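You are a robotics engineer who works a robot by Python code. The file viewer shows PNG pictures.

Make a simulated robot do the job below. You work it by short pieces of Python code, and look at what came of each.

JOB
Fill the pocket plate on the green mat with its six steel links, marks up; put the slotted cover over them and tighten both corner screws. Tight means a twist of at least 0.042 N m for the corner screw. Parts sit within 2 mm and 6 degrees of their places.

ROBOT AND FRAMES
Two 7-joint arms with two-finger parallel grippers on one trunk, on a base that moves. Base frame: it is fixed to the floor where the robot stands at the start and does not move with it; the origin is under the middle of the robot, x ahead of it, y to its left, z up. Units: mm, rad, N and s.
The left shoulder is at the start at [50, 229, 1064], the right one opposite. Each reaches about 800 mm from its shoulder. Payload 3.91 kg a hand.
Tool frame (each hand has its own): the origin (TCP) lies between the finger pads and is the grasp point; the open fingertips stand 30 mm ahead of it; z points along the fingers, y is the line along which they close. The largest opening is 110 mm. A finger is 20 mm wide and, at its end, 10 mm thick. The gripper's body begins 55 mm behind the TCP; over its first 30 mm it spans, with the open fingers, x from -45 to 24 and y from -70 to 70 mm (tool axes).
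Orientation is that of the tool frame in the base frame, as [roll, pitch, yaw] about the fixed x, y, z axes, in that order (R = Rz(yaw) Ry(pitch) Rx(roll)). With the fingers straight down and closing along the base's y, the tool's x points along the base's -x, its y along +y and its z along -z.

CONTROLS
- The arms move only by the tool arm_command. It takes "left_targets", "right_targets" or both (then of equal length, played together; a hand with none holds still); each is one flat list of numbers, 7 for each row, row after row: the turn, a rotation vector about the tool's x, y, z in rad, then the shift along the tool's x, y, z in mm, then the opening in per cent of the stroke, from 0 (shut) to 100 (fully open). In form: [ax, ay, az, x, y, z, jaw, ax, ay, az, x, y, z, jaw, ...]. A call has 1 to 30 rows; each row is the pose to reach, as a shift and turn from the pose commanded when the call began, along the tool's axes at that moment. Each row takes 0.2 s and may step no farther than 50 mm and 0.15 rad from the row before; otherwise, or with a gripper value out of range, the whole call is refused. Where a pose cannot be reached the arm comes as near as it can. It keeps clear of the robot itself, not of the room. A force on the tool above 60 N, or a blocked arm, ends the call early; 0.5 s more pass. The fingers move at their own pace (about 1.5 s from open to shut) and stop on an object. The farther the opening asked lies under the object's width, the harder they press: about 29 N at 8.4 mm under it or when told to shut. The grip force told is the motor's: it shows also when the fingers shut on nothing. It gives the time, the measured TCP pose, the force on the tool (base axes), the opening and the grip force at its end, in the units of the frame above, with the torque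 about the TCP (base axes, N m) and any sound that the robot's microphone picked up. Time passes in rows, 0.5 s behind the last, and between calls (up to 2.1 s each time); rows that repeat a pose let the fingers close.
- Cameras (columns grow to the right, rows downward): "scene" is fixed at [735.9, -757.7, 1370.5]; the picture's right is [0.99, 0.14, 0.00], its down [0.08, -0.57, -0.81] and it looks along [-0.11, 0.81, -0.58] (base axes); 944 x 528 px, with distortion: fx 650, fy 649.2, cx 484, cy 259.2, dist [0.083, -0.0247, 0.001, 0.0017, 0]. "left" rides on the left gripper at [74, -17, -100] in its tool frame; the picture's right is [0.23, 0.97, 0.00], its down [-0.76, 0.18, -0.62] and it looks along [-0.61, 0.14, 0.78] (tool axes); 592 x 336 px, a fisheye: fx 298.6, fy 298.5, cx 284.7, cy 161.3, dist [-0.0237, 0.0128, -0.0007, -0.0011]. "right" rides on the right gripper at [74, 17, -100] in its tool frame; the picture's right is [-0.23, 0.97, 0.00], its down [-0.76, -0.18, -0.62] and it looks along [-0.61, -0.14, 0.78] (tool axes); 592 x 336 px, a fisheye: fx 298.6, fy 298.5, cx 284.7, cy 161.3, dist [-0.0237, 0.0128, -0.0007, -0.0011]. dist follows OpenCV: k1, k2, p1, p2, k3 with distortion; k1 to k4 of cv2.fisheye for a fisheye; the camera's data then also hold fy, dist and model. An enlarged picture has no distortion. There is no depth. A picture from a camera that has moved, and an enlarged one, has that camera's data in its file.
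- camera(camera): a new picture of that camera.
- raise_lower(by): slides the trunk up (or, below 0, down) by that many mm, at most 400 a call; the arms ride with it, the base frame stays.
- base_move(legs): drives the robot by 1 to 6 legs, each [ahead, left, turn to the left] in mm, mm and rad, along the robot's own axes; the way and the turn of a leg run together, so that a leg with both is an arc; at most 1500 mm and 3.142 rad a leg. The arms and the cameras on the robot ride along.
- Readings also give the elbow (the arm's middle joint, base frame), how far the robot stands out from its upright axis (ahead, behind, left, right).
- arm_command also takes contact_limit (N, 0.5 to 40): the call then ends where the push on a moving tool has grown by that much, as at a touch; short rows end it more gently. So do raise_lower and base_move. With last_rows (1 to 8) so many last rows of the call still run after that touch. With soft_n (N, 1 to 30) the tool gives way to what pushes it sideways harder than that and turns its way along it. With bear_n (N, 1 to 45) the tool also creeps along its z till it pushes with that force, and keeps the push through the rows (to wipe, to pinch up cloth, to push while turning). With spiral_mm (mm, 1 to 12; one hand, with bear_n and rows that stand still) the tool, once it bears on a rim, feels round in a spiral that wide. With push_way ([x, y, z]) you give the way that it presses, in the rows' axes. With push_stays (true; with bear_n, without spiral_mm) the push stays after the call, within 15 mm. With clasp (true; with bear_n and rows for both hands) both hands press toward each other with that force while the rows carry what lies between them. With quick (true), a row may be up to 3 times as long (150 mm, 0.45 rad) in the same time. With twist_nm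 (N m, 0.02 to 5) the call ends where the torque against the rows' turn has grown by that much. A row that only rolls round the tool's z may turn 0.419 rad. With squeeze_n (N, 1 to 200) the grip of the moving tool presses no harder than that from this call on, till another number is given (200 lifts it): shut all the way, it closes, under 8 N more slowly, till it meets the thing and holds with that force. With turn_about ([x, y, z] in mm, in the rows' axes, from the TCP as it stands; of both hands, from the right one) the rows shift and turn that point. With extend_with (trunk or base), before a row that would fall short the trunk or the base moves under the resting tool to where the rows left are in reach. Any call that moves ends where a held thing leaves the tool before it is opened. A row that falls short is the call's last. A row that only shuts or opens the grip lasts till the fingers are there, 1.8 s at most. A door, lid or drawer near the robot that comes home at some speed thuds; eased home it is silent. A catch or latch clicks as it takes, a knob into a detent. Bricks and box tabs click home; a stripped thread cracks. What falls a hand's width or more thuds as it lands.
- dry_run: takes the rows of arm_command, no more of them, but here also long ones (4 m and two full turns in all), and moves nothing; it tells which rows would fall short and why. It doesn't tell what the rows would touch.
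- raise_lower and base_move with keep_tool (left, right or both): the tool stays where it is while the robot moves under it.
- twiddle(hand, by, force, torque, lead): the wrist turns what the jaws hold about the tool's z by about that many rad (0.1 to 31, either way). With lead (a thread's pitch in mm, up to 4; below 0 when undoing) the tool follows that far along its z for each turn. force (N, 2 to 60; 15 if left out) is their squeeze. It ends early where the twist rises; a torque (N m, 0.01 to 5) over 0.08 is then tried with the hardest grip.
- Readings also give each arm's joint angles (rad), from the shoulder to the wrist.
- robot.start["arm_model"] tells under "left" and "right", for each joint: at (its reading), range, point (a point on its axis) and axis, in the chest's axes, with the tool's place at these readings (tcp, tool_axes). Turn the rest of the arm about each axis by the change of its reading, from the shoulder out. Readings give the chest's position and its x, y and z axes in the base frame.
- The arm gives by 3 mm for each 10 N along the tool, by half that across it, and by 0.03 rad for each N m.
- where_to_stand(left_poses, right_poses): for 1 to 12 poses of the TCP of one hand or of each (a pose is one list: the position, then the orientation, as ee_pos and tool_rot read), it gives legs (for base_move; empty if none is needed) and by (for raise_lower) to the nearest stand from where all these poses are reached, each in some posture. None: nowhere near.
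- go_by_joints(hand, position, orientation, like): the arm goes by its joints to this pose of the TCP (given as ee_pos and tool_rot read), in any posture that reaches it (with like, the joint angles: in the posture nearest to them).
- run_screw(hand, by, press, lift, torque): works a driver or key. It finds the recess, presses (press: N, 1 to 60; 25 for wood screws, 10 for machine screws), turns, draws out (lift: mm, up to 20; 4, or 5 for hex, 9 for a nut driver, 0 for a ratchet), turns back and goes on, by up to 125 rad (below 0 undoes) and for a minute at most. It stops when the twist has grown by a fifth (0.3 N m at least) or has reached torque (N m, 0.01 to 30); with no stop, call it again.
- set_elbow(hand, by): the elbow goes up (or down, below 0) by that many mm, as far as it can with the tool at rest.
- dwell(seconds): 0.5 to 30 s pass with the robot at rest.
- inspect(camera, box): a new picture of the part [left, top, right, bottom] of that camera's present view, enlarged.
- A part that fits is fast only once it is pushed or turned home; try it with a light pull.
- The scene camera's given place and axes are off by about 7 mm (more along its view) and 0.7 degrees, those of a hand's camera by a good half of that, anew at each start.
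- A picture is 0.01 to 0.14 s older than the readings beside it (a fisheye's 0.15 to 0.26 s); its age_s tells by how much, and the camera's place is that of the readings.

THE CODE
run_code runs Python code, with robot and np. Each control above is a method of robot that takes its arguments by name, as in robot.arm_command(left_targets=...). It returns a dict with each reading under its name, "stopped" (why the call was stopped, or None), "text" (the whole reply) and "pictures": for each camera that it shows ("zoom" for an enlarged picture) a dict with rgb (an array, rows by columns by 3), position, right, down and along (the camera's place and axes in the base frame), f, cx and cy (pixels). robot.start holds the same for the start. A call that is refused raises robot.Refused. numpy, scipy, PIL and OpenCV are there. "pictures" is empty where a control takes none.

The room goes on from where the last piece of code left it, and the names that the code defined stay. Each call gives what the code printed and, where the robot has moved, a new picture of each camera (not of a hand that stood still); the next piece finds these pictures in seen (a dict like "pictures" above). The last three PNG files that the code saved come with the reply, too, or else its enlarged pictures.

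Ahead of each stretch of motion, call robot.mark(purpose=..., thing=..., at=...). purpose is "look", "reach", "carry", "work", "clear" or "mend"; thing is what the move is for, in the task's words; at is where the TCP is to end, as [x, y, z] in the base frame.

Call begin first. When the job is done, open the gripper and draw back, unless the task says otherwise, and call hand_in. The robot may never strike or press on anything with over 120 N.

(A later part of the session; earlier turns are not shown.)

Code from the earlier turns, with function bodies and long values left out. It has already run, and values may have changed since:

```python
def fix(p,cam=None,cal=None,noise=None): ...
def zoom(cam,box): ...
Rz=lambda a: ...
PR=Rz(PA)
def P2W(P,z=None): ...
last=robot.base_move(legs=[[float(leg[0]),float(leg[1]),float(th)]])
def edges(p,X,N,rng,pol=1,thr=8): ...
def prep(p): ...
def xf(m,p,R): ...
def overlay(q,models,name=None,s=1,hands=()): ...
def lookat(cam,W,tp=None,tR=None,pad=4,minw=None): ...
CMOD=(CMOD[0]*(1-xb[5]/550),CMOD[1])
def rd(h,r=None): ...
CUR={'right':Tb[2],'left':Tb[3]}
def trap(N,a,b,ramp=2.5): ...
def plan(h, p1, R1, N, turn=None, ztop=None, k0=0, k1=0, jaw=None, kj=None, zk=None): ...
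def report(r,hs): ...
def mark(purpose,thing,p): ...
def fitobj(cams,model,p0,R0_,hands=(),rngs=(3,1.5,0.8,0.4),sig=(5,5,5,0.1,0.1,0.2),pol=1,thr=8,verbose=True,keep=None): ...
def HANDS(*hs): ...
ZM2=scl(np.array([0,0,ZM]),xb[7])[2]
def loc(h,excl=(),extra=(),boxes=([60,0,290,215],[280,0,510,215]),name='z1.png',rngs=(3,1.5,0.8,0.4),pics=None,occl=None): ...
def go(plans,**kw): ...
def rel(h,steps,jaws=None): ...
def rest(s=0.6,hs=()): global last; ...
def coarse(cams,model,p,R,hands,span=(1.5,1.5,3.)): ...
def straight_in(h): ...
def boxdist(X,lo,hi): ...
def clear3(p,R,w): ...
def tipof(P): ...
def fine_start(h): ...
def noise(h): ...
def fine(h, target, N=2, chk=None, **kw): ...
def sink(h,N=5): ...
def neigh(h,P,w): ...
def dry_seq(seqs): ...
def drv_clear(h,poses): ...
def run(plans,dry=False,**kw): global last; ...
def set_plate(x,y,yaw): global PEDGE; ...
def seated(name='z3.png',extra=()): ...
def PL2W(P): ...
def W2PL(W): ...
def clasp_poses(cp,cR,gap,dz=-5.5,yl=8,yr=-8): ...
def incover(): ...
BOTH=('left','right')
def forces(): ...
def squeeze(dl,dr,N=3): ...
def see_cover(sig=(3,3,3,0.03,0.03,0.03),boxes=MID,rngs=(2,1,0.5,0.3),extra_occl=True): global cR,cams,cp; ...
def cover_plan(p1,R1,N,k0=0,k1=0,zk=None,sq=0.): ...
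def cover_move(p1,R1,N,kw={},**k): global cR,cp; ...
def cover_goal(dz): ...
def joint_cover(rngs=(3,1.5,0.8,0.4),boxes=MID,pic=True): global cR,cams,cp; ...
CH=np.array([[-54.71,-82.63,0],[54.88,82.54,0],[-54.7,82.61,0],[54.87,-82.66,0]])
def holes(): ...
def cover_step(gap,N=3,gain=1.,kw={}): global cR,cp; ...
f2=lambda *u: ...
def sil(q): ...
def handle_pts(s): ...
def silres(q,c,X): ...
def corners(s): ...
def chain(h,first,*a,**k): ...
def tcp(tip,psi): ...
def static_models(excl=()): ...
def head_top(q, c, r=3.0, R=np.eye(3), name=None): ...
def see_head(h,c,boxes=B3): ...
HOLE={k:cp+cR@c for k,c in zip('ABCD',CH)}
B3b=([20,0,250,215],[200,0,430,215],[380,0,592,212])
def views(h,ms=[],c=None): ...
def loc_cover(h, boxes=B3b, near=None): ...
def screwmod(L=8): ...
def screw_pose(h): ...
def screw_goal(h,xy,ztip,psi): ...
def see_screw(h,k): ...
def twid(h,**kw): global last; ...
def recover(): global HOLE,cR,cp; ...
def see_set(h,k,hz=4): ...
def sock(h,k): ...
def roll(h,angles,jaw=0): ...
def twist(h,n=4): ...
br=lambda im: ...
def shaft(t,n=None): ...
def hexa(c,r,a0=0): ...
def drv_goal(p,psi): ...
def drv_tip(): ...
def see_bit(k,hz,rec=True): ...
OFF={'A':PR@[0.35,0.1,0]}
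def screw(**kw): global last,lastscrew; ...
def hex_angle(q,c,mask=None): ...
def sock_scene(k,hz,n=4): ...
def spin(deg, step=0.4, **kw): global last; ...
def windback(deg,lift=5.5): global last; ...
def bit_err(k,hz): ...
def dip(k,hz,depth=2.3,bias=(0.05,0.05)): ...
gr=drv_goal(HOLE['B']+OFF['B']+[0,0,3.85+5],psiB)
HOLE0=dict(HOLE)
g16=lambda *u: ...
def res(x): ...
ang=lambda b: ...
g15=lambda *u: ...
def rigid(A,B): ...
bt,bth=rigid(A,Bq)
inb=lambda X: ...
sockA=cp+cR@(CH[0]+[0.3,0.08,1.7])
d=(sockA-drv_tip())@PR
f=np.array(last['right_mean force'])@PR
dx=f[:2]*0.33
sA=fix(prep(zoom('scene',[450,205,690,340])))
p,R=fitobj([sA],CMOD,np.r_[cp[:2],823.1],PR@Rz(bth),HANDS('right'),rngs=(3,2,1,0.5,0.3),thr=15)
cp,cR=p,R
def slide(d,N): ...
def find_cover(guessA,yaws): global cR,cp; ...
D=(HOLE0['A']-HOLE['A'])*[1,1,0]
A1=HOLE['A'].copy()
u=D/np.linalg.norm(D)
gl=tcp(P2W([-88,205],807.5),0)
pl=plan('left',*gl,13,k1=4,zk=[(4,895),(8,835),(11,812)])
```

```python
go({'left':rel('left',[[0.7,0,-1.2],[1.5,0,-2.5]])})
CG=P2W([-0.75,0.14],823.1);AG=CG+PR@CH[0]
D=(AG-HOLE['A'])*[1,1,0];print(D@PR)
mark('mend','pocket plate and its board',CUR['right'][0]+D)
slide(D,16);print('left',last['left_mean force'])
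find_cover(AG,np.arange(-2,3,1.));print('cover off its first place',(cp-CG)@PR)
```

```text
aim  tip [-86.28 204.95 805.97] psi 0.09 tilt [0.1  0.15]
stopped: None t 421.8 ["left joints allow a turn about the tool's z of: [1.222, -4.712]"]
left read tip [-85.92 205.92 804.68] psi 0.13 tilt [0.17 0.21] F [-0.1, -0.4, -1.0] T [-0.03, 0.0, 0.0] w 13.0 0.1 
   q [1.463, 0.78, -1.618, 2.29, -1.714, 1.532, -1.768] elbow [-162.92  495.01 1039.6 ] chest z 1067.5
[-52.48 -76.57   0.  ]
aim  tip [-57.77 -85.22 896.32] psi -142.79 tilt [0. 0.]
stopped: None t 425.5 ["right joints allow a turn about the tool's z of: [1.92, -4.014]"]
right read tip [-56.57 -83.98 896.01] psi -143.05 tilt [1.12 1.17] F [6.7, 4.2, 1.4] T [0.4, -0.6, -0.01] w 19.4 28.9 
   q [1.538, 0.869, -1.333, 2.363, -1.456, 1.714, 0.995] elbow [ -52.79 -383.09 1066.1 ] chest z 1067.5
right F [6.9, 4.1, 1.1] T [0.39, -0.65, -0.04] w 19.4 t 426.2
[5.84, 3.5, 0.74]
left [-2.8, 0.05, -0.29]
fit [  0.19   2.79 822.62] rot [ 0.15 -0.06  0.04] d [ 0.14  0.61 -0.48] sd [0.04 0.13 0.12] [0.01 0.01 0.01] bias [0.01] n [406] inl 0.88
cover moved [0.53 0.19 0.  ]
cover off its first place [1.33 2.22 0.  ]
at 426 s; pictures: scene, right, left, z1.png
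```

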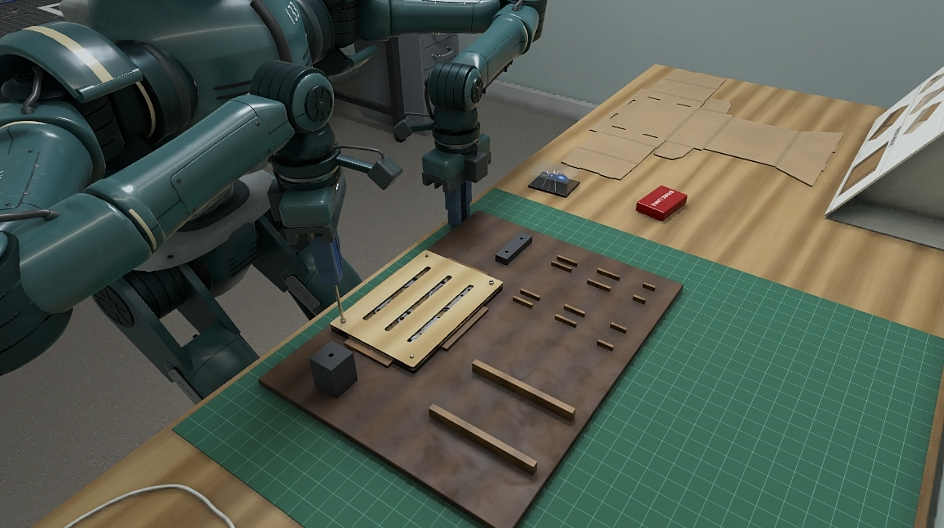

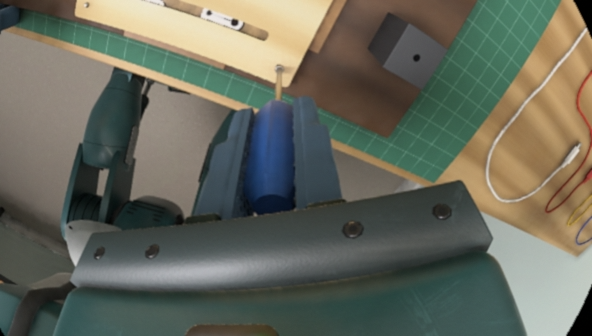

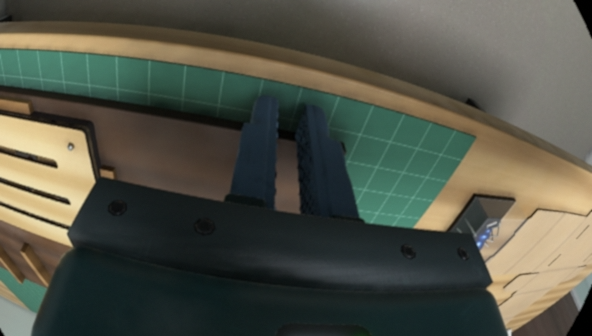

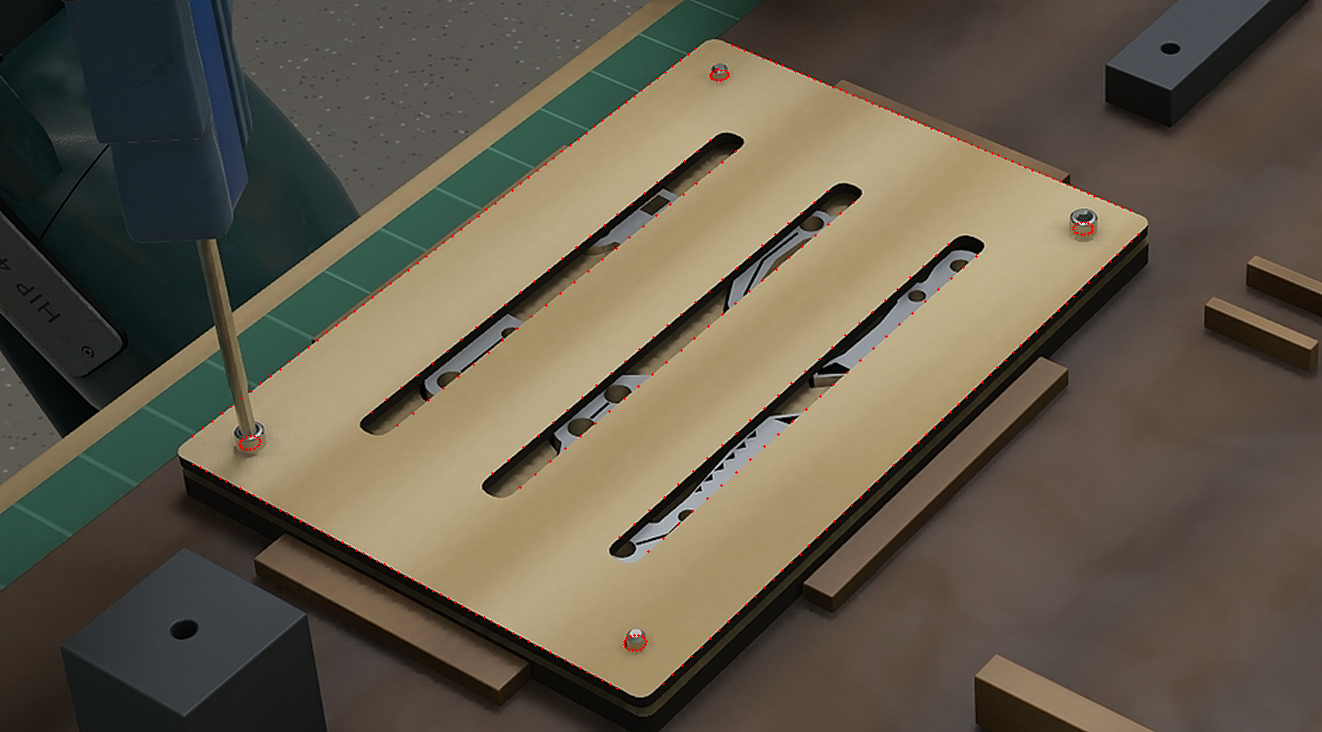

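```python
f=np.array(last['right_mean force'])@PR;print(f)
d1=np.array([-1.7,-2.7,-0.5]);d2=d1+np.r_[f[:2]*0.52,0]
go({'right':rel('right',[d1*0.5,d1,d1,d1,(d1+d2)/2,d2,d2]),'left':rel('left',[[-0.5,0,0],[-1.1,0,0],[-1.1,0,0],[-1.1,0,0],[-2,0,0],[-4,0,0],[-5,0,0]])});rest(0.7,BOTH);print(last['right_mean force'])
CMD=CUR['right']
find_cover(AG,[0]);print('cover off its first place',(cp-CG)@PR)
q,s=see_bit('A',3.9)
```

```text
[3.73 5.7  0.74]
aim  tip [-57.53 -84.96 895.82] psi -142.79 tilt [0. 0.]
aim  tip [-91.28 204.95 805.97] psi 0.09 tilt [0.1  0.15]
stopped: None t 427.7 ["left joints allow a turn about the tool's z of: [1.222, -4.712]", "right joints allow a turn about the tool's z of: [1.92, -4.014]"]
right read tip [-57.23 -86.52 896.6 ] psi -143.06 tilt [0.62 0.51] F [2.0, 1.0, 5.8] T [0.13, -0.27, -0.01] w 19.4 29.4 
   q [1.539, 0.864, -1.335, 2.36, -1.447, 1.726, 0.998] elbow [ -53.47 -383.98 1063.7 ] chest z 1067.5
left read tip [-92.05 205.4  804.48] psi 0.07 tilt [0.11 0.15] F [-1.1, 0.0, 0.4] T [-0.02, -0.03, -0.02] w 12.9 0.1 
   q [1.459, 0.782, -1.618, 2.304, -1.716, 1.532, -1.756] elbow [-162.92  495.01 1039.6 ] chest z 1067.5
left F [0.2, 0.2, -1.4] T [-0.03, -0.03, -0.03] w 12.9 t 428.4
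right F [1.7, 2.0, 4.9] T [0.09, -0.25, -0.02] w 19.4 t 428.4
[2.37, 0.95, 5.31]
fit [ -0.97  -0.08 822.61] rot [-0.19 -0.06  0.04] d [-0.3   0.41 -0.49] sd [0.04 0.13 0.12] [0.01 0.01 0.01] bias [0.01] n [408] inl 0.87
cover moved [ 0.09 -0.02  0.  ]
cover off its first place [ 0.17 -0.64  0.  ]
fit [ -0.99  -0.05 822.59] rot [-0.19 -0.06  0.04] d [-0.42  0.45 -0.51] sd [0.04 0.13 0.12] [0.01 0.01 0.01] bias [0.01] n [407] inl 0.87
cover moved [-0. -0.  0.]
loc right d [1.2  0.75 0.28] [ 0.1  -0.45 -0.08] bias [-0.03] sd [0.04 0.04 0.03] n 272 434 inl 0.93
seen tip [-56.44 -84.39 896.49] psi -143.00 tilt [0.67 0.53]  vs aim [1.09 0.57 0.67]
bit minus head [-0.25 -0.9  -2.14]
head minus hole [ 0.33 -0.23  3.9 ] [-0.22 -1.72  3.9 ]
at 428 s; pictures: scene, left, z2.png, z3.png, z1.png
```

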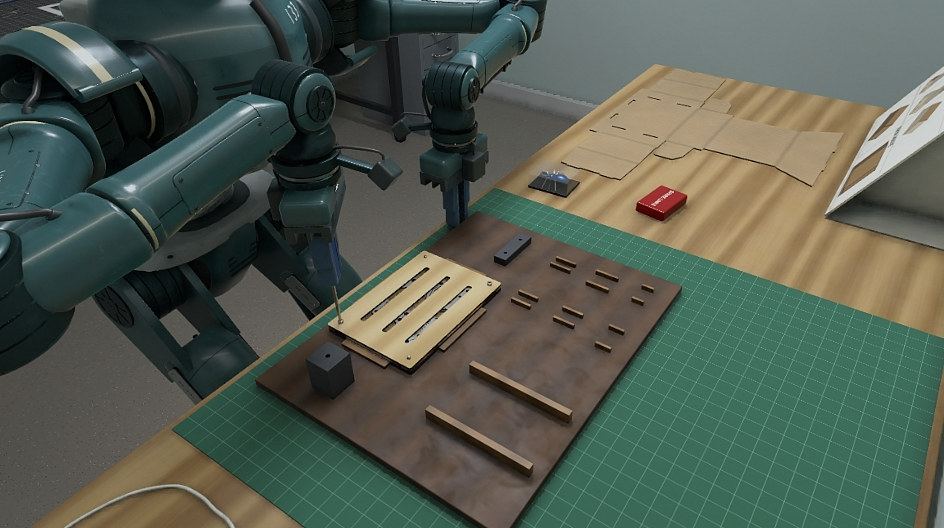

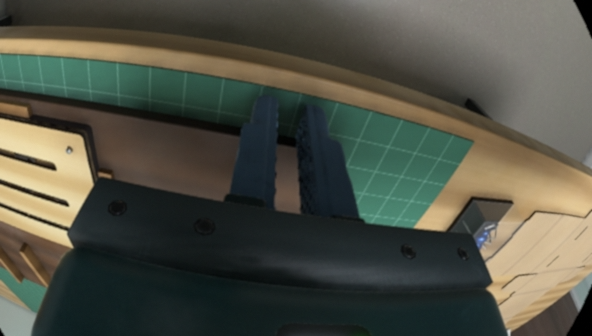

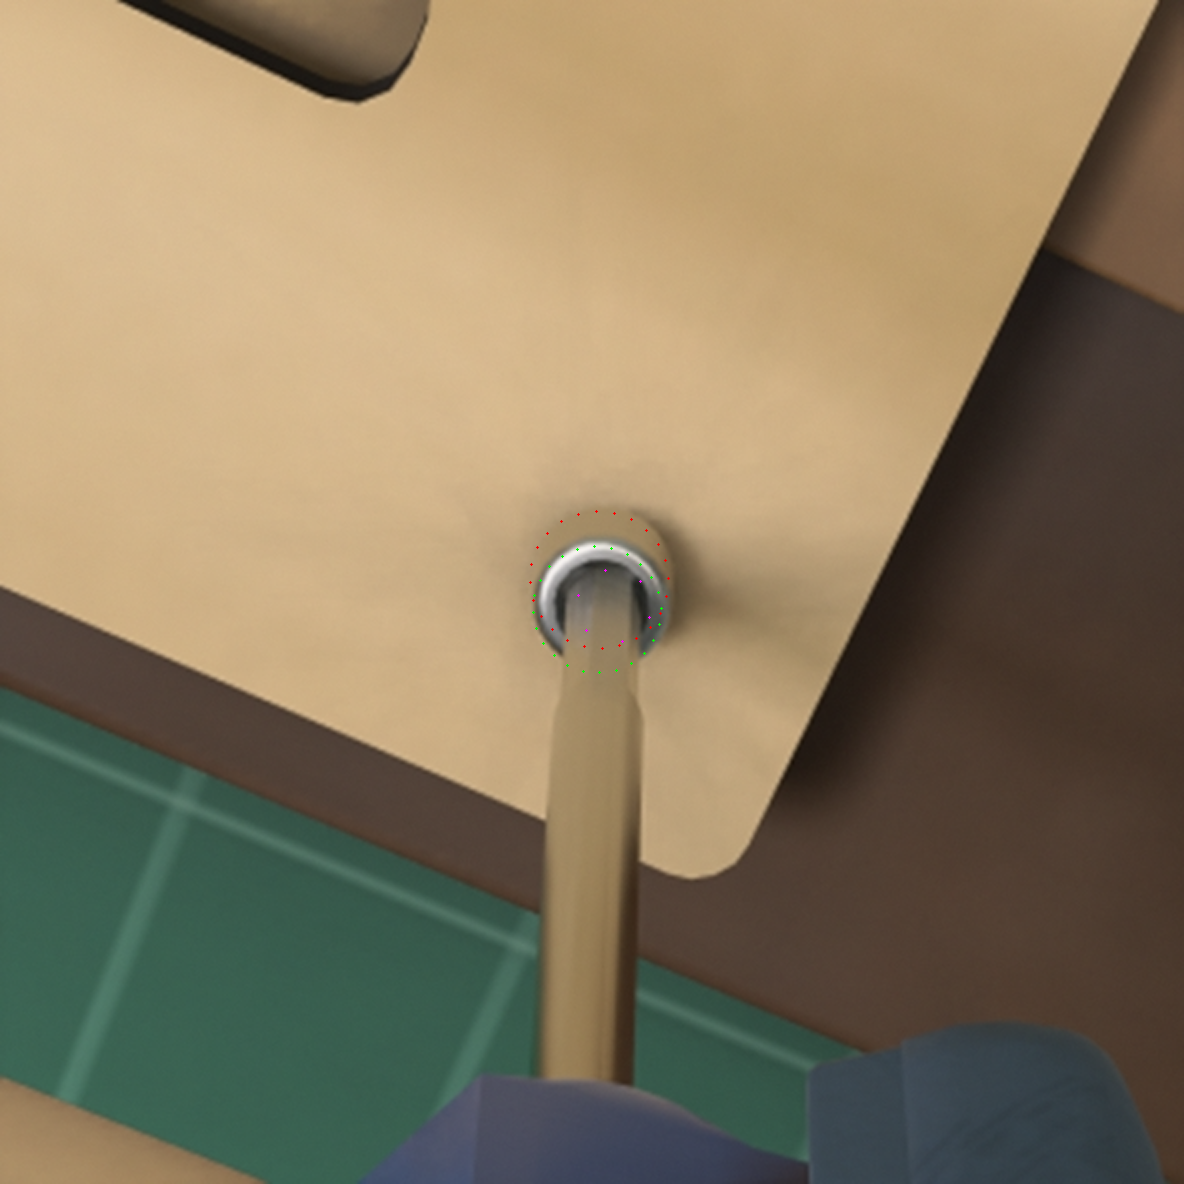

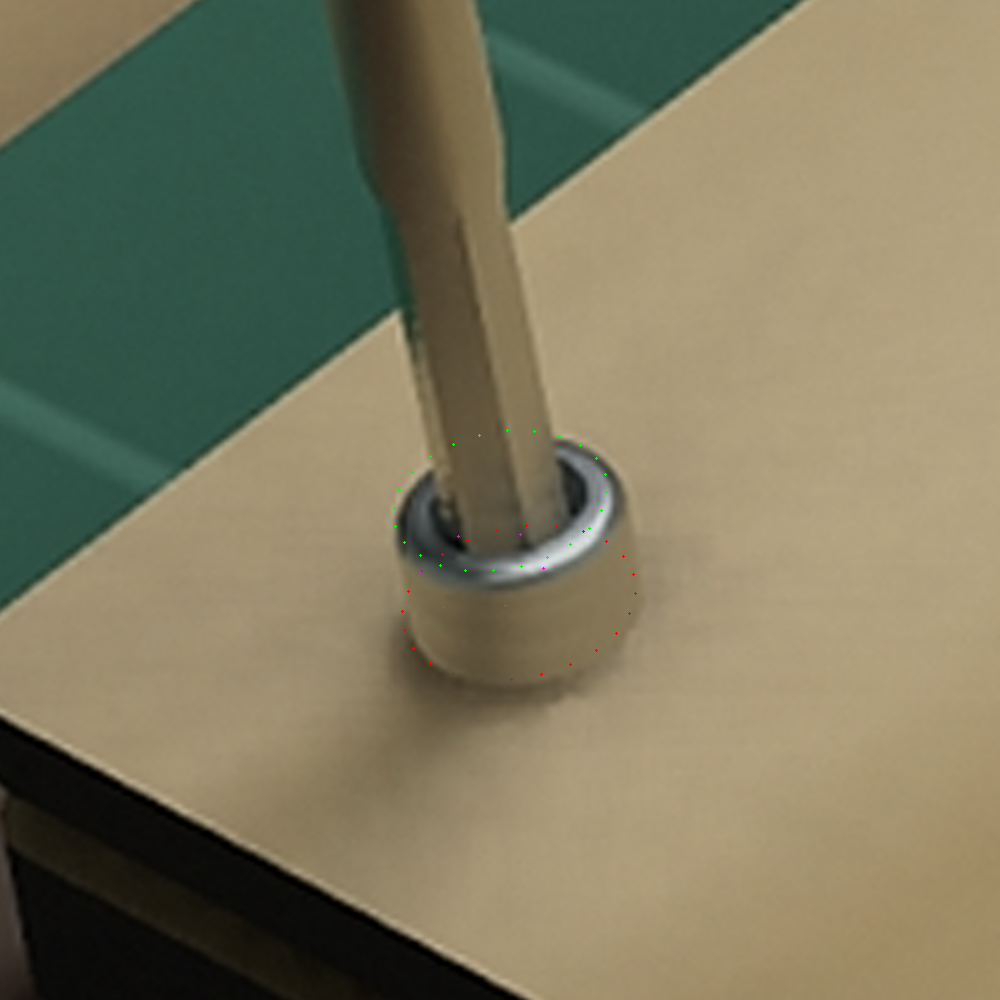

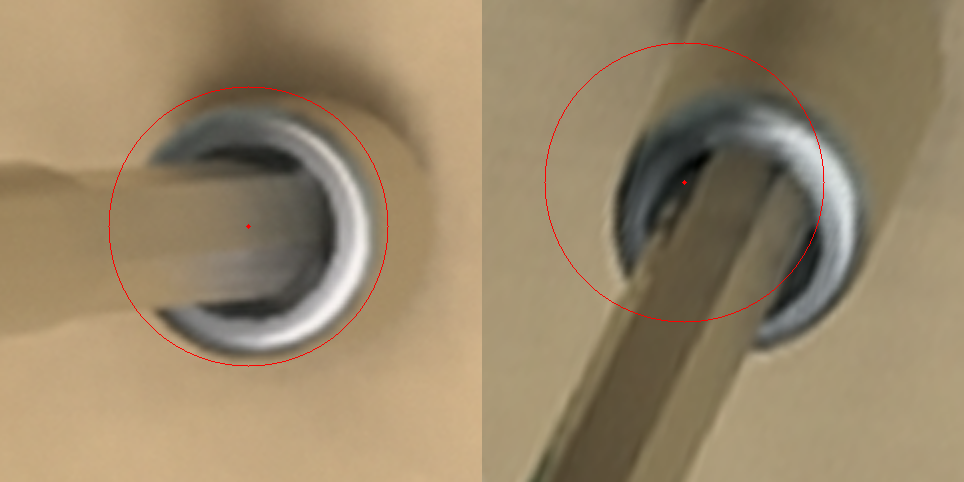

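```python
DT=np.array([0.5,-0.05,101.76])
def turn(deg,N,relief=0.4,dz=0.,**kw):
    # a slow roll about the bit that also gives way to the side load last read
    global last
    p,R=CUR['right'];f=np.array(last['right_mean force'])*[1,1,0];sh=(f*relief+[0,0,dz])@R;rows=[]
    for i in range(1,N+1):
        a=np.radians(deg)*i/N;rows+=[0,0,a,*(sh*min(1,i/2)+DT-Rz(a)@DT),0]
    r0=rd('right');last=robot.arm_command(right_targets=[float(v) for v in rows],**kw);r1=rd('right')
    CUR['right']=(p+r1[0]-r0[0],r1[1]@r0[1].T@R);report(last,['right']);print([l for l in last['text'].split('\n') if not l.startswith(('left','right','time','trunk','robot','stands','chest'))])
mark('work','corner screw',CUR['right'][0])
turn(24,11,twist_nm=0.11);T=twist('right',5)
```

```text
stopped: None t 432.0 ["right joints allow a turn about the tool's z of: [1.571, -4.363]"]
right read tip [-57.98 -85.35 895.9 ] psi -166.66 tilt [0.18 0.25] F [0.9, 0.2, 5.4] T [0.04, -0.07, 0.05] w 19.4 28.9 
   q [1.545, 0.86, -1.344, 2.353, -1.442, 1.724, 1.408] elbow [ -53.97 -381.33 1071.4 ] chest z 1067.6
[]
Tz [0.05, 0.07, 0.09, 0.1, 0.04, 0.08] mean 0.072 F [1.25 0.49 5.4 ] grip 19.4 28.8
at 435 s; pictures: scene, right
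```

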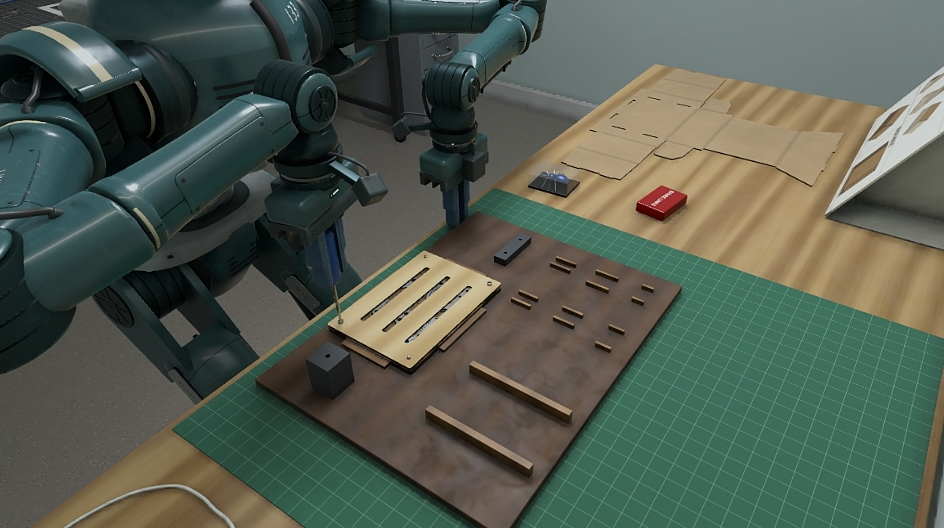

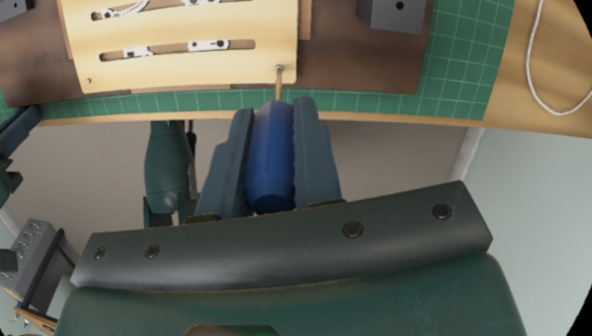

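```python
turn(5,3,twist_nm=0.08);T=twist('right',4)
turn(-4,2);T=twist('right',5)
```

```text
stopped: None t 435.4 ["right joints allow a turn about the tool's z of: [1.396, -4.538]"]
right read tip [-57.64 -85.12 895.9 ] psi -171.47 tilt [0.04 0.1 ] F [0.9, 0.6, 2.7] T [-0.01, -0.08, 0.08] w 19.4 29.1 
   q [1.546, 0.857, -1.346, 2.347, -1.438, 1.726, 1.492] elbow [ -52.12 -383.77 1063.5 ] chest z 1067.5
[]
Tz [0.08, 0.06, 0.08, 0.08, 0.1] mean 0.080 F [1.04 0.4  3.05] grip 19.4 29.3
stopped: None t 438.1 ["right joints allow a turn about the tool's z of: [1.571, -4.363]"]
right read tip [-56.85 -84.83 895.1 ] psi -168.09 tilt [0.08 0.17] F [0.5, 1.0, 3.6] T [0.03, -0.09, 0.03] w 19.4 28.7 
   q [1.545, 0.855, -1.344, 2.347, -1.438, 1.728, 1.433] elbow [ -52.92 -378.93 1065.3 ] chest z 1067.5
[]
Tz [0.03, -0.01, -0.01, 0.0, 0.02, -0.03] mean 0.000 F [0.98 0.48 3.21] grip 19.4 28.8
at 441 s; pictures: scene
```

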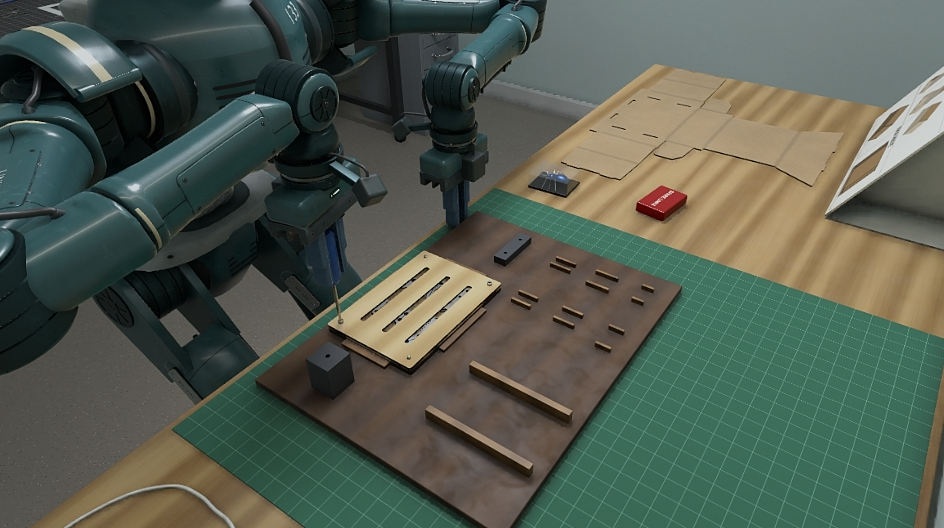

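```python
def draw_out(deg=-1.,h=4.2):
    global last
    p,R=CUR['right'];f=np.array(last['right_mean force'])*[1,1,0];rows=[];a=np.radians(deg)
    for z in np.linspace(0,h,6): rows+=[0,0,a,*((f*0.45+[0,0,z])@R),0]
    r0=rd('right');last=robot.arm_command(right_targets=[float(v) for v in rows]);r1=rd('right')
    CUR['right']=(p+r1[0]-r0[0],r1[1]@r0[1].T@R);report(last,['right']);rest(0.7,['right']);print(last['right_mean force'])
mark('clear','corner screw',CUR['right'][0]+[0,0,4])
draw_out();q,s=see_bit('A',3.85)
```

```text
stopped: None t 441.9 ["right joints allow a turn about the tool's z of: [1.571, -4.363]"]
right read tip [-57.55 -83.95 897.1 ] psi -167.01 tilt [0.19 0.2 ] F [0.6, -0.4, -1.4] T [-0.06, -0.02, 0.01] w 19.4 29.1 
   q [1.546, 0.853, -1.339, 2.347, -1.435, 1.731, 1.419] elbow [ -49.47 -379.15 1067.7 ] chest z 1067.5
right F [0.8, 0.0, -0.1] T [0.01, 0.0, -0.03] w 19.4 t 442.6
[0.13, -0.2, -0.98]
fit [ -0.99  -0.04 822.61] rot [-0.23 -0.04  0.03] d [-0.41  0.46 -0.49] sd [0.04 0.13 0.12] [0.01 0.01 0.01] bias [0.01] n [407] inl 0.88
cover moved [-0.02  0.03  0.  ]
loc right d [ 1.07 -0.78  1.35] [-0.05  0.02 -0.08] bias [-0.01] sd [0.06 0.04 0.03] n 330 321 inl 0.86
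seen tip [-56.42 -83.33 898.54] psi -167.03 tilt [0.12 0.18]  vs aim [ 0.38 -1.55  1.45]
bit minus head [-0.16 -0.06 -0.08]
head minus hole [ 0.13 -0.27  3.85] [ 0.13 -0.49  3.85]
at 443 s; pictures: scene, z2.png, z3.png, z1.png
```

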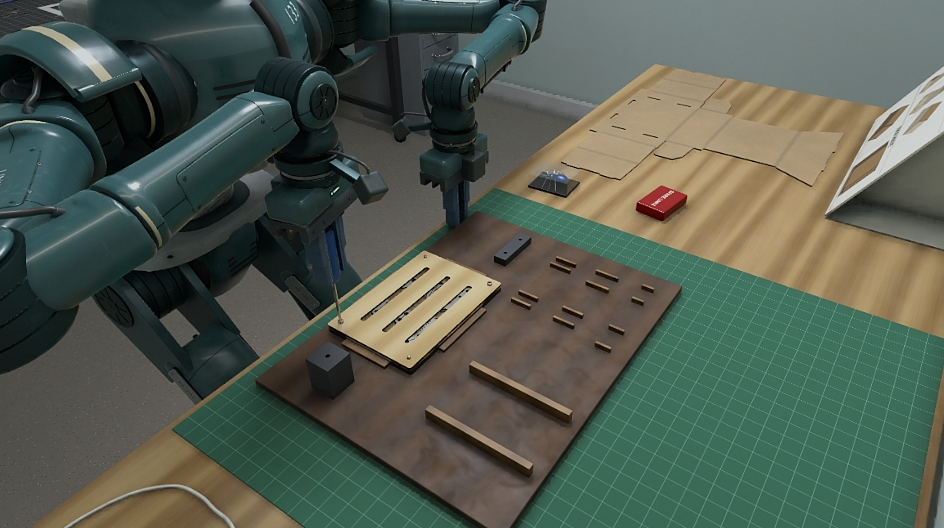

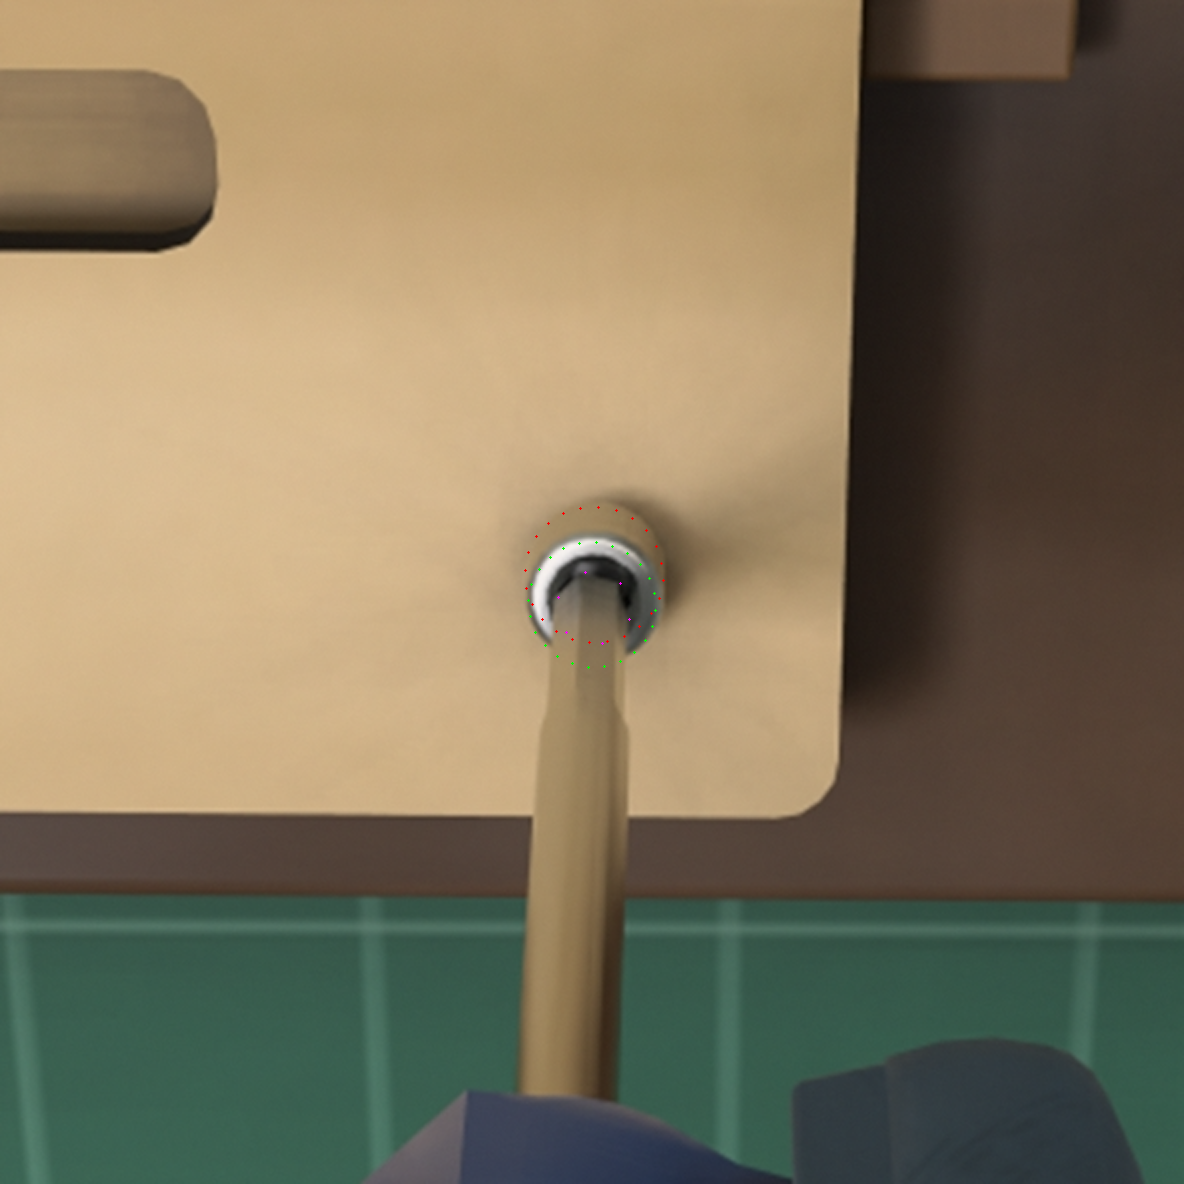

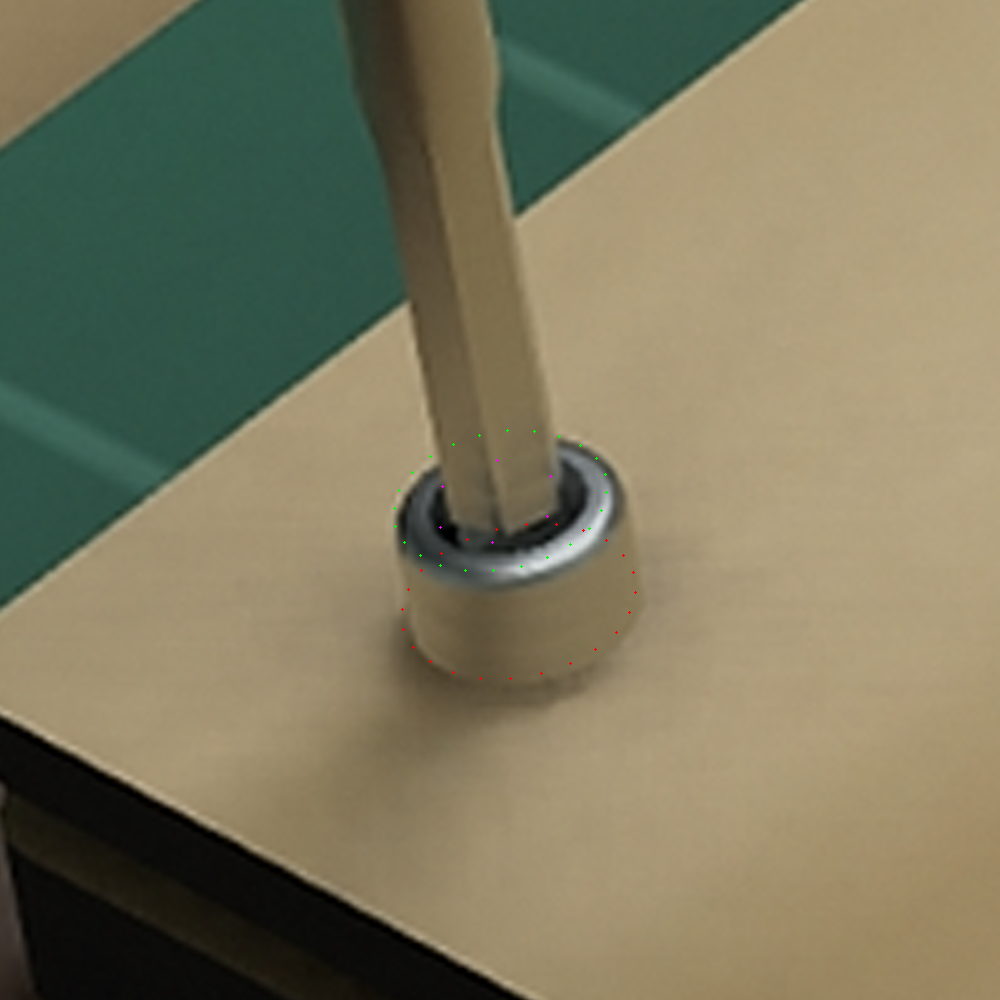

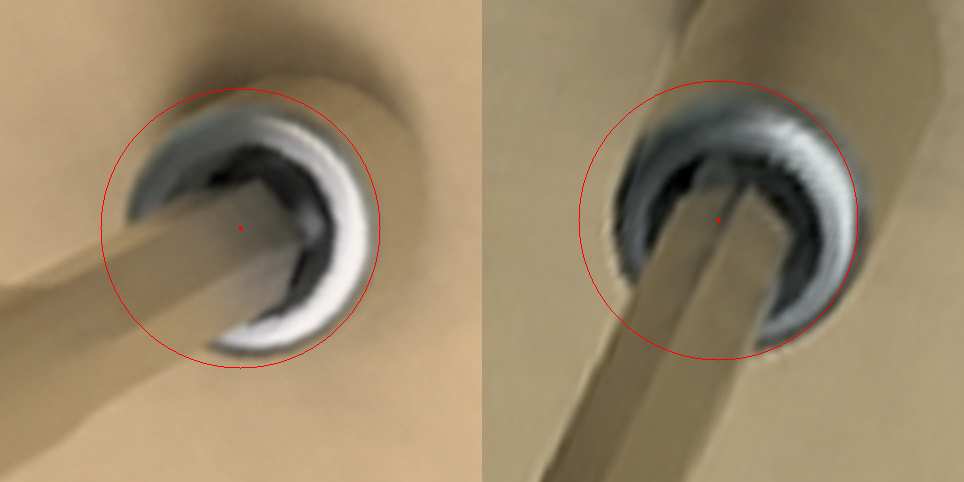

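```python
DT=np.array([0.45,-0.05,101.65])
go({'right':rel('right',[[0,0,2],[0,0,6],[0,0,10]]),'left':rel('left',[[-1,0,4],[-3,0,14],[-4,0,26]])});rest(0.5)
c0=cp.copy();e=bit_err('A',3.85);assert e[2]>7 and np.linalg.norm(cp-c0)<0.3
aA=sock_scene('A',3.85);a=sock_scene('B',3.85)
psiB=38-180
gr=drv_goal(HOLE['B']+OFF['B']+[0,0,3.85+5],psiB);gl=tcp(P2W([-70,320],950),15)
mark('carry','screwdriver to the other corner screw',gr[0])
go({'right':plan('right',*gr,12,k1=2,zk=[(2,917),(5,921),(8,916)]),'left':plan('left',*gl,12,k0=1,k1=1,zk=[(3,880),(7,935)])});rest(0.8,['right'])
q,s=see_bit('B',3.85);print(hex_angle(q,HOLE['B']+OFF['B']+[0,0,3.85]),sock_scene('B',3.85))
```

```text
aim  tip [-56.42 -83.33 908.54] psi -167.03 tilt [0.12 0.18]
aim  tip [-95.28 204.95 831.97] psi 0.09 tilt [0.1  0.15]
stopped: None t 443.6 ["left joints allow a turn about the tool's z of: [1.222, -4.712]", "right joints allow a turn about the tool's z of: [1.571, -4.363]"]
right read tip [-58.08 -84.57 907.32] psi -167.01 tilt [0.05 0.28] F [-0.4, 0.0, -0.4] T [-0.01, -0.01, 0.02] w 19.4 29.3 
   q [1.567, 0.85, -1.319, 2.339, -1.398, 1.747, 1.419] elbow [ -47.62 -377.47 1071.9 ] chest z 1067.5
left read tip [-95.2  204.55 830.51] psi 0.07 tilt [0.11 0.15] F [0.2, 0.2, -0.2] T [0.0, 0.01, 0.04] w 12.9 0.0 
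   q [1.508, 0.787, -1.567, 2.332, -1.635, 1.573, -1.738] elbow [-165.57  497.5  1053.1 ] chest z 1067.5
fit [ -1.01  -0.02 822.58] rot [-0.23 -0.04  0.03] d [-0.42  0.45 -0.52] sd [0.04 0.13 0.12] [0.01 0.01 0.01] bias [0.01] n [409] inl 0.87
cover moved [-0. -0.  0.]
loc right d [ 1.3  -0.16  0.71] [ 0.   -0.03 -0.03] bias [-0.01] sd [0.06 0.04 0.03] n 328 304 inl 0.85
seen tip [-56.01 -83.51 908.59] psi -167.05 tilt [0.13 0.19]  vs aim [ 0.41 -0.17  0.04]
bit minus socket [-0.1  -0.31 10.08] psi mod 60 12.9
socket corners at 37.4 deg (q 0.17)
socket corners at 35.4 deg (q 0.36)
aim  tip [ 54.49  81.63 903.69] psi -142.00 tilt [-0.  0.]
aim  tip [-70. 320. 950.] psi 15.00 tilt [-0. -0.]
stopped: None t 446.8 ["left joints allow a turn about the tool's z of: [1.047, -4.887]", "right joints allow a turn about the tool's z of: [2.094, -3.665]"]
right read tip [ 52.83  80.74 902.31] psi -141.85 tilt [-0.22 -0.36] F [-0.1, -0.7, 0.6] T [-0.01, -0.02, -0.02] w 19.4 29.1 
   q [1.578, 0.26, -1.412, 1.595, -1.557, 1.738, 0.815] elbow [  11.12 -211.04 1074.8 ] chest z 1069.4
left read tip [-71.19 321.23 948.47] psi 14.68 tilt [-0.16 -0.31] F [-0.2, -0.1, -0.2] T [-0.02, 0.02, 0.0] w 12.9 0.1 
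   q [1.709, 1.11, -1.365, 2.173, -1.323, 1.801, -1.925] elbow [-251.04  546.51 1094.4 ] chest z 1069.4
right F [0.2, 0.1, -0.1] T [0.0, 0.05, 0.0] w 19.4 t 447.6
fit [ -0.98  -0.06 822.62] rot [-0.22 -0.05  0.03] d [-0.38  0.42 -0.48] sd [0.04 0.13 0.12] [0.02 0.01 0.01] bias [0.01] n [395] inl 0.88
cover moved [-0.  0.  0.]
loc right d [0.16 0.39 0.19] [-0.07  0.13 -0.02] bias [0.04] sd [0.04 0.03 0.02] n 293 466 inl 0.86
seen tip [ 53.59  81.55 903.14] psi -141.94 tilt [-0.2 -0.3]  vs aim [-0.9  -0.08 -0.55]
bit minus head [-0.94 -0.36  4.44]
head minus hole [ 0.11 -0.34  3.85] [0.57 0.55 3.85]
socket corners at 34.8 deg (q 0.45)
(np.float64(36.79704733936342), np.float64(0.5441808169724517)) 34.819767
at 448 s; pictures: scene, right, left, z2.png, z3.png, z1.png
```

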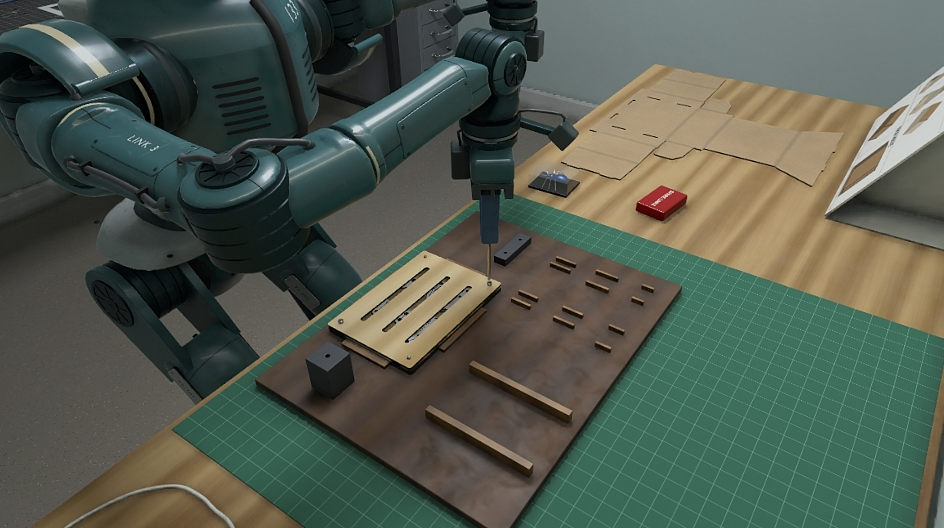

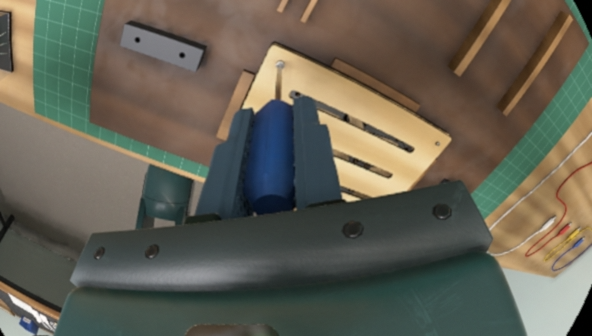

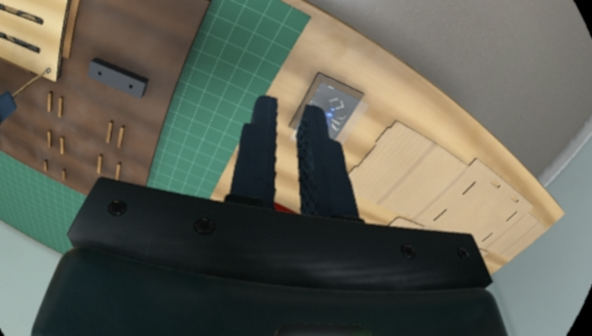

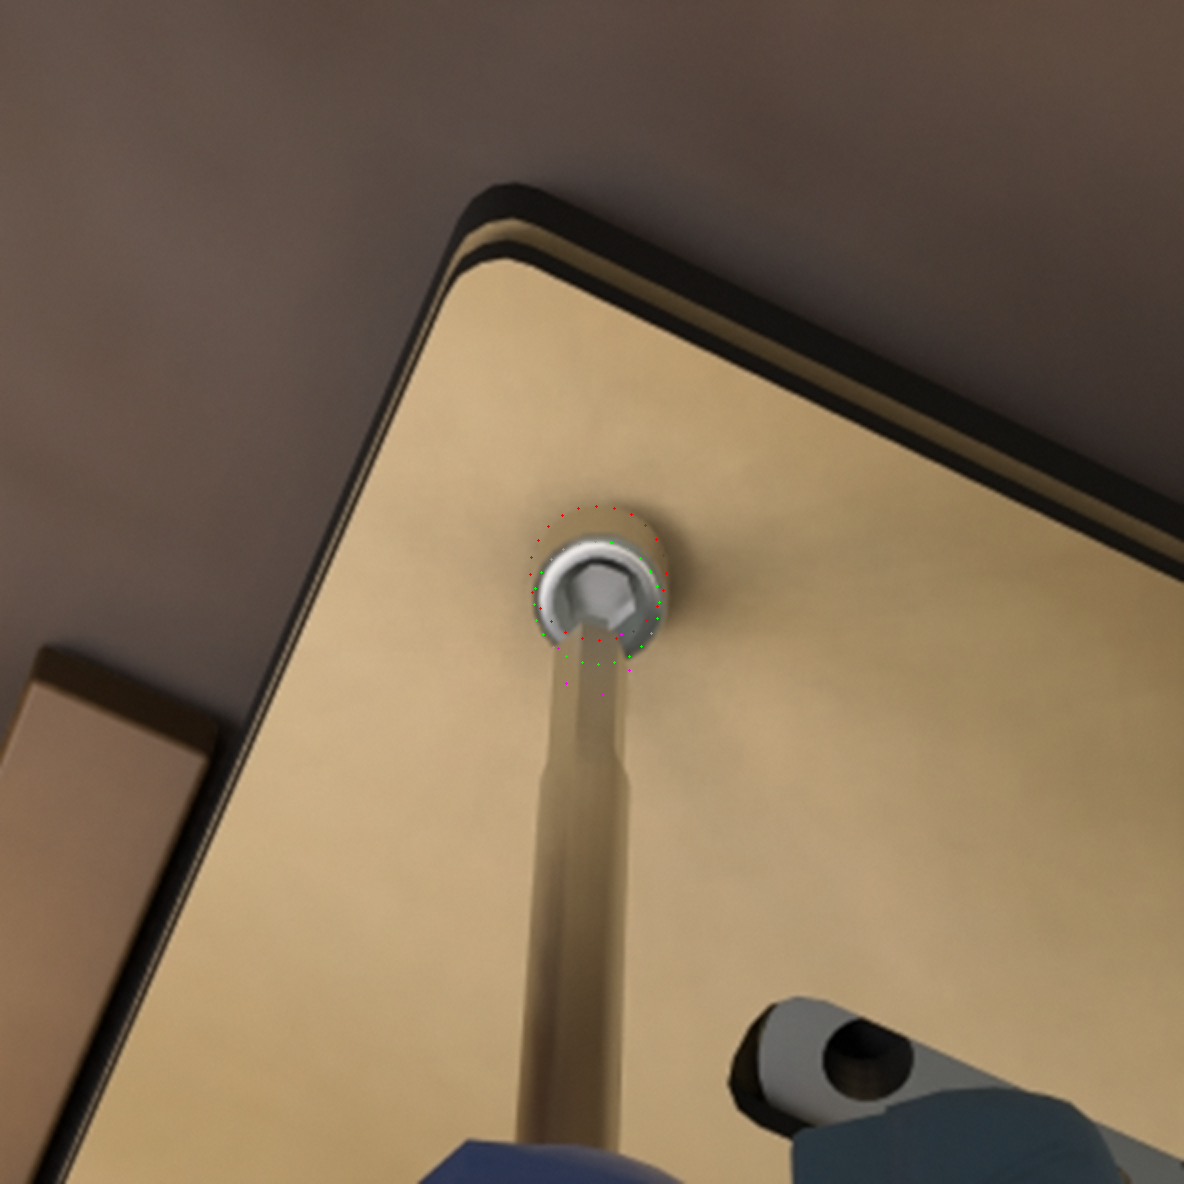

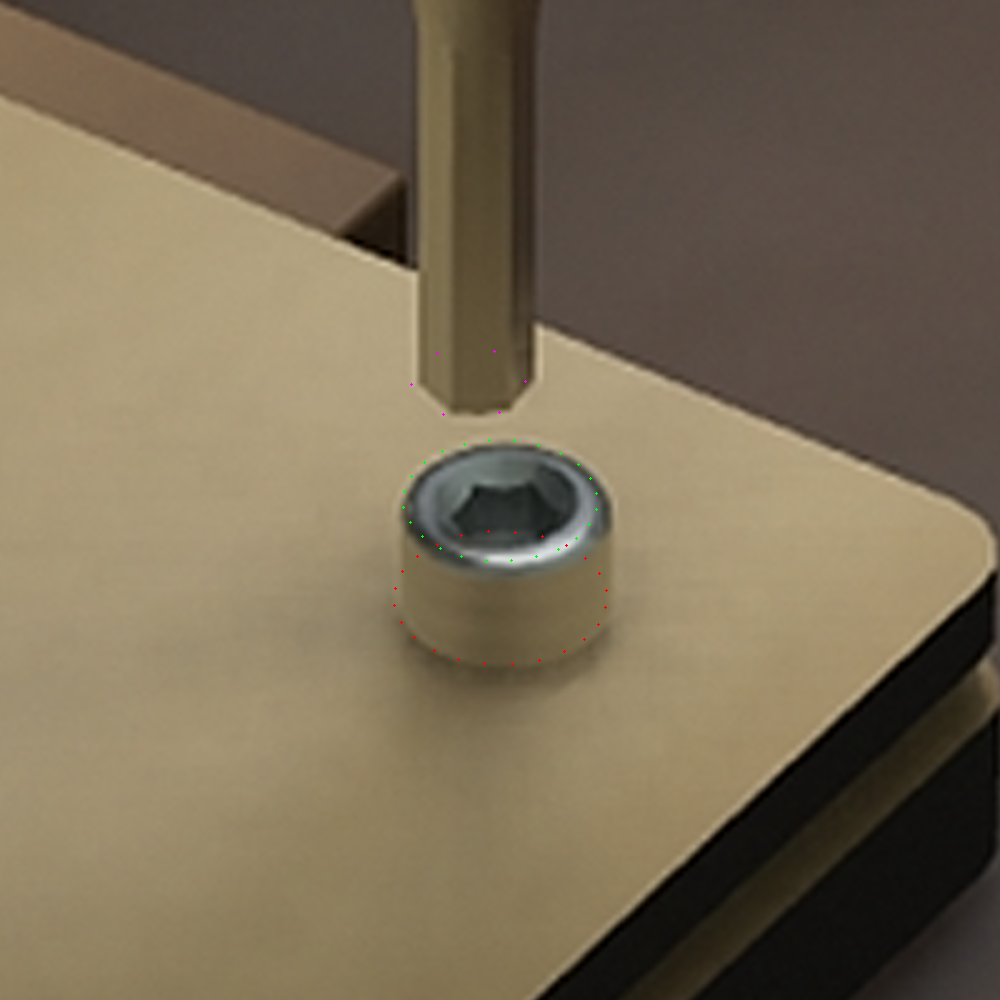

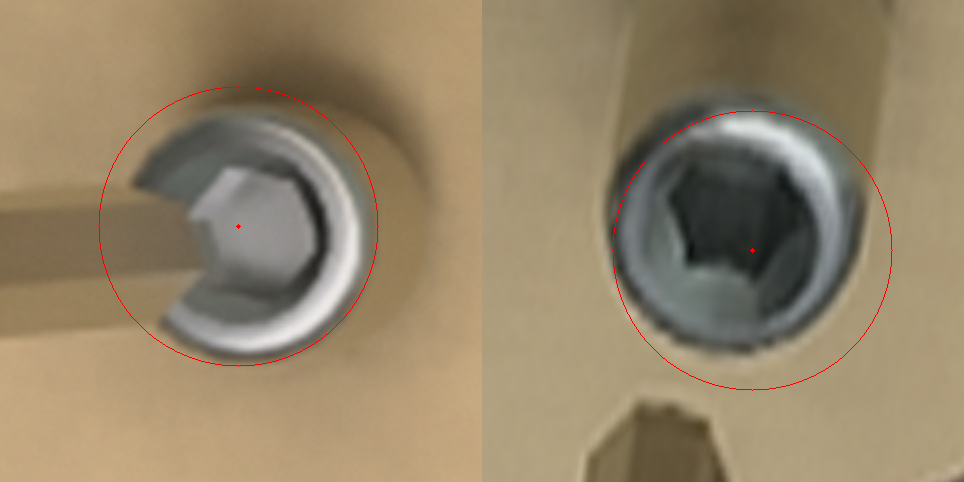

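```python
mark('work','corner screw',CUR['right'][0]-[0,0,6.5])
dip('B',3.85,depth=2.6,bias=(-0.12,-0.2));print(last['right_mean force']);q,s=see_bit('B',3.85)
```

```text
aim  tip [ 54.61  81.81 896.1 ] psi -141.94 tilt [-0.2 -0.3]
stopped: None t 449.2 ["right joints allow a turn about the tool's z of: [2.094, -3.665]"]
right read tip [ 53.81  80.1  896.5 ] psi -141.85 tilt [-0.22 -0.36] F [-0.1, 0.1, 0.5] T [0.0, -0.04, -0.03] w 19.4 29.3 
   q [1.567, 0.26, -1.419, 1.597, -1.567, 1.728, 0.813] elbow [  10.65 -212.82 1070.4 ] chest z 1069.4
right F [0.5, 1.3, 1.1] T [-0.03, -0.03, -0.01] w 19.4 t 449.8
[0.29, -0.52, 1.18]
fit [ -1.02  -0.02 822.59] rot [-0.21 -0.04  0.03] d [-0.42  0.45 -0.51] sd [0.04 0.13 0.12] [0.02 0.01 0.01] bias [0.01] n [395] inl 0.88
cover moved [-0.02  0.    0.  ]
loc right d [0.42 0.58 0.45] [-0.01 -0.07 -0.05] bias [0.03] sd [0.04 0.03 0.02] n 276 472 inl 0.85
seen tip [ 54.37  81.67 896.75] psi -141.95 tilt [-0.15 -0.31]  vs aim [-0.25 -0.14  0.65]
bit minus head [-0.07 -0.27 -1.93]
head minus hole [ 0.04 -0.31  3.85] [0.5  0.35 3.85]
at 450 s; pictures: scene, right, z2.png, z3.png, z1.png
```

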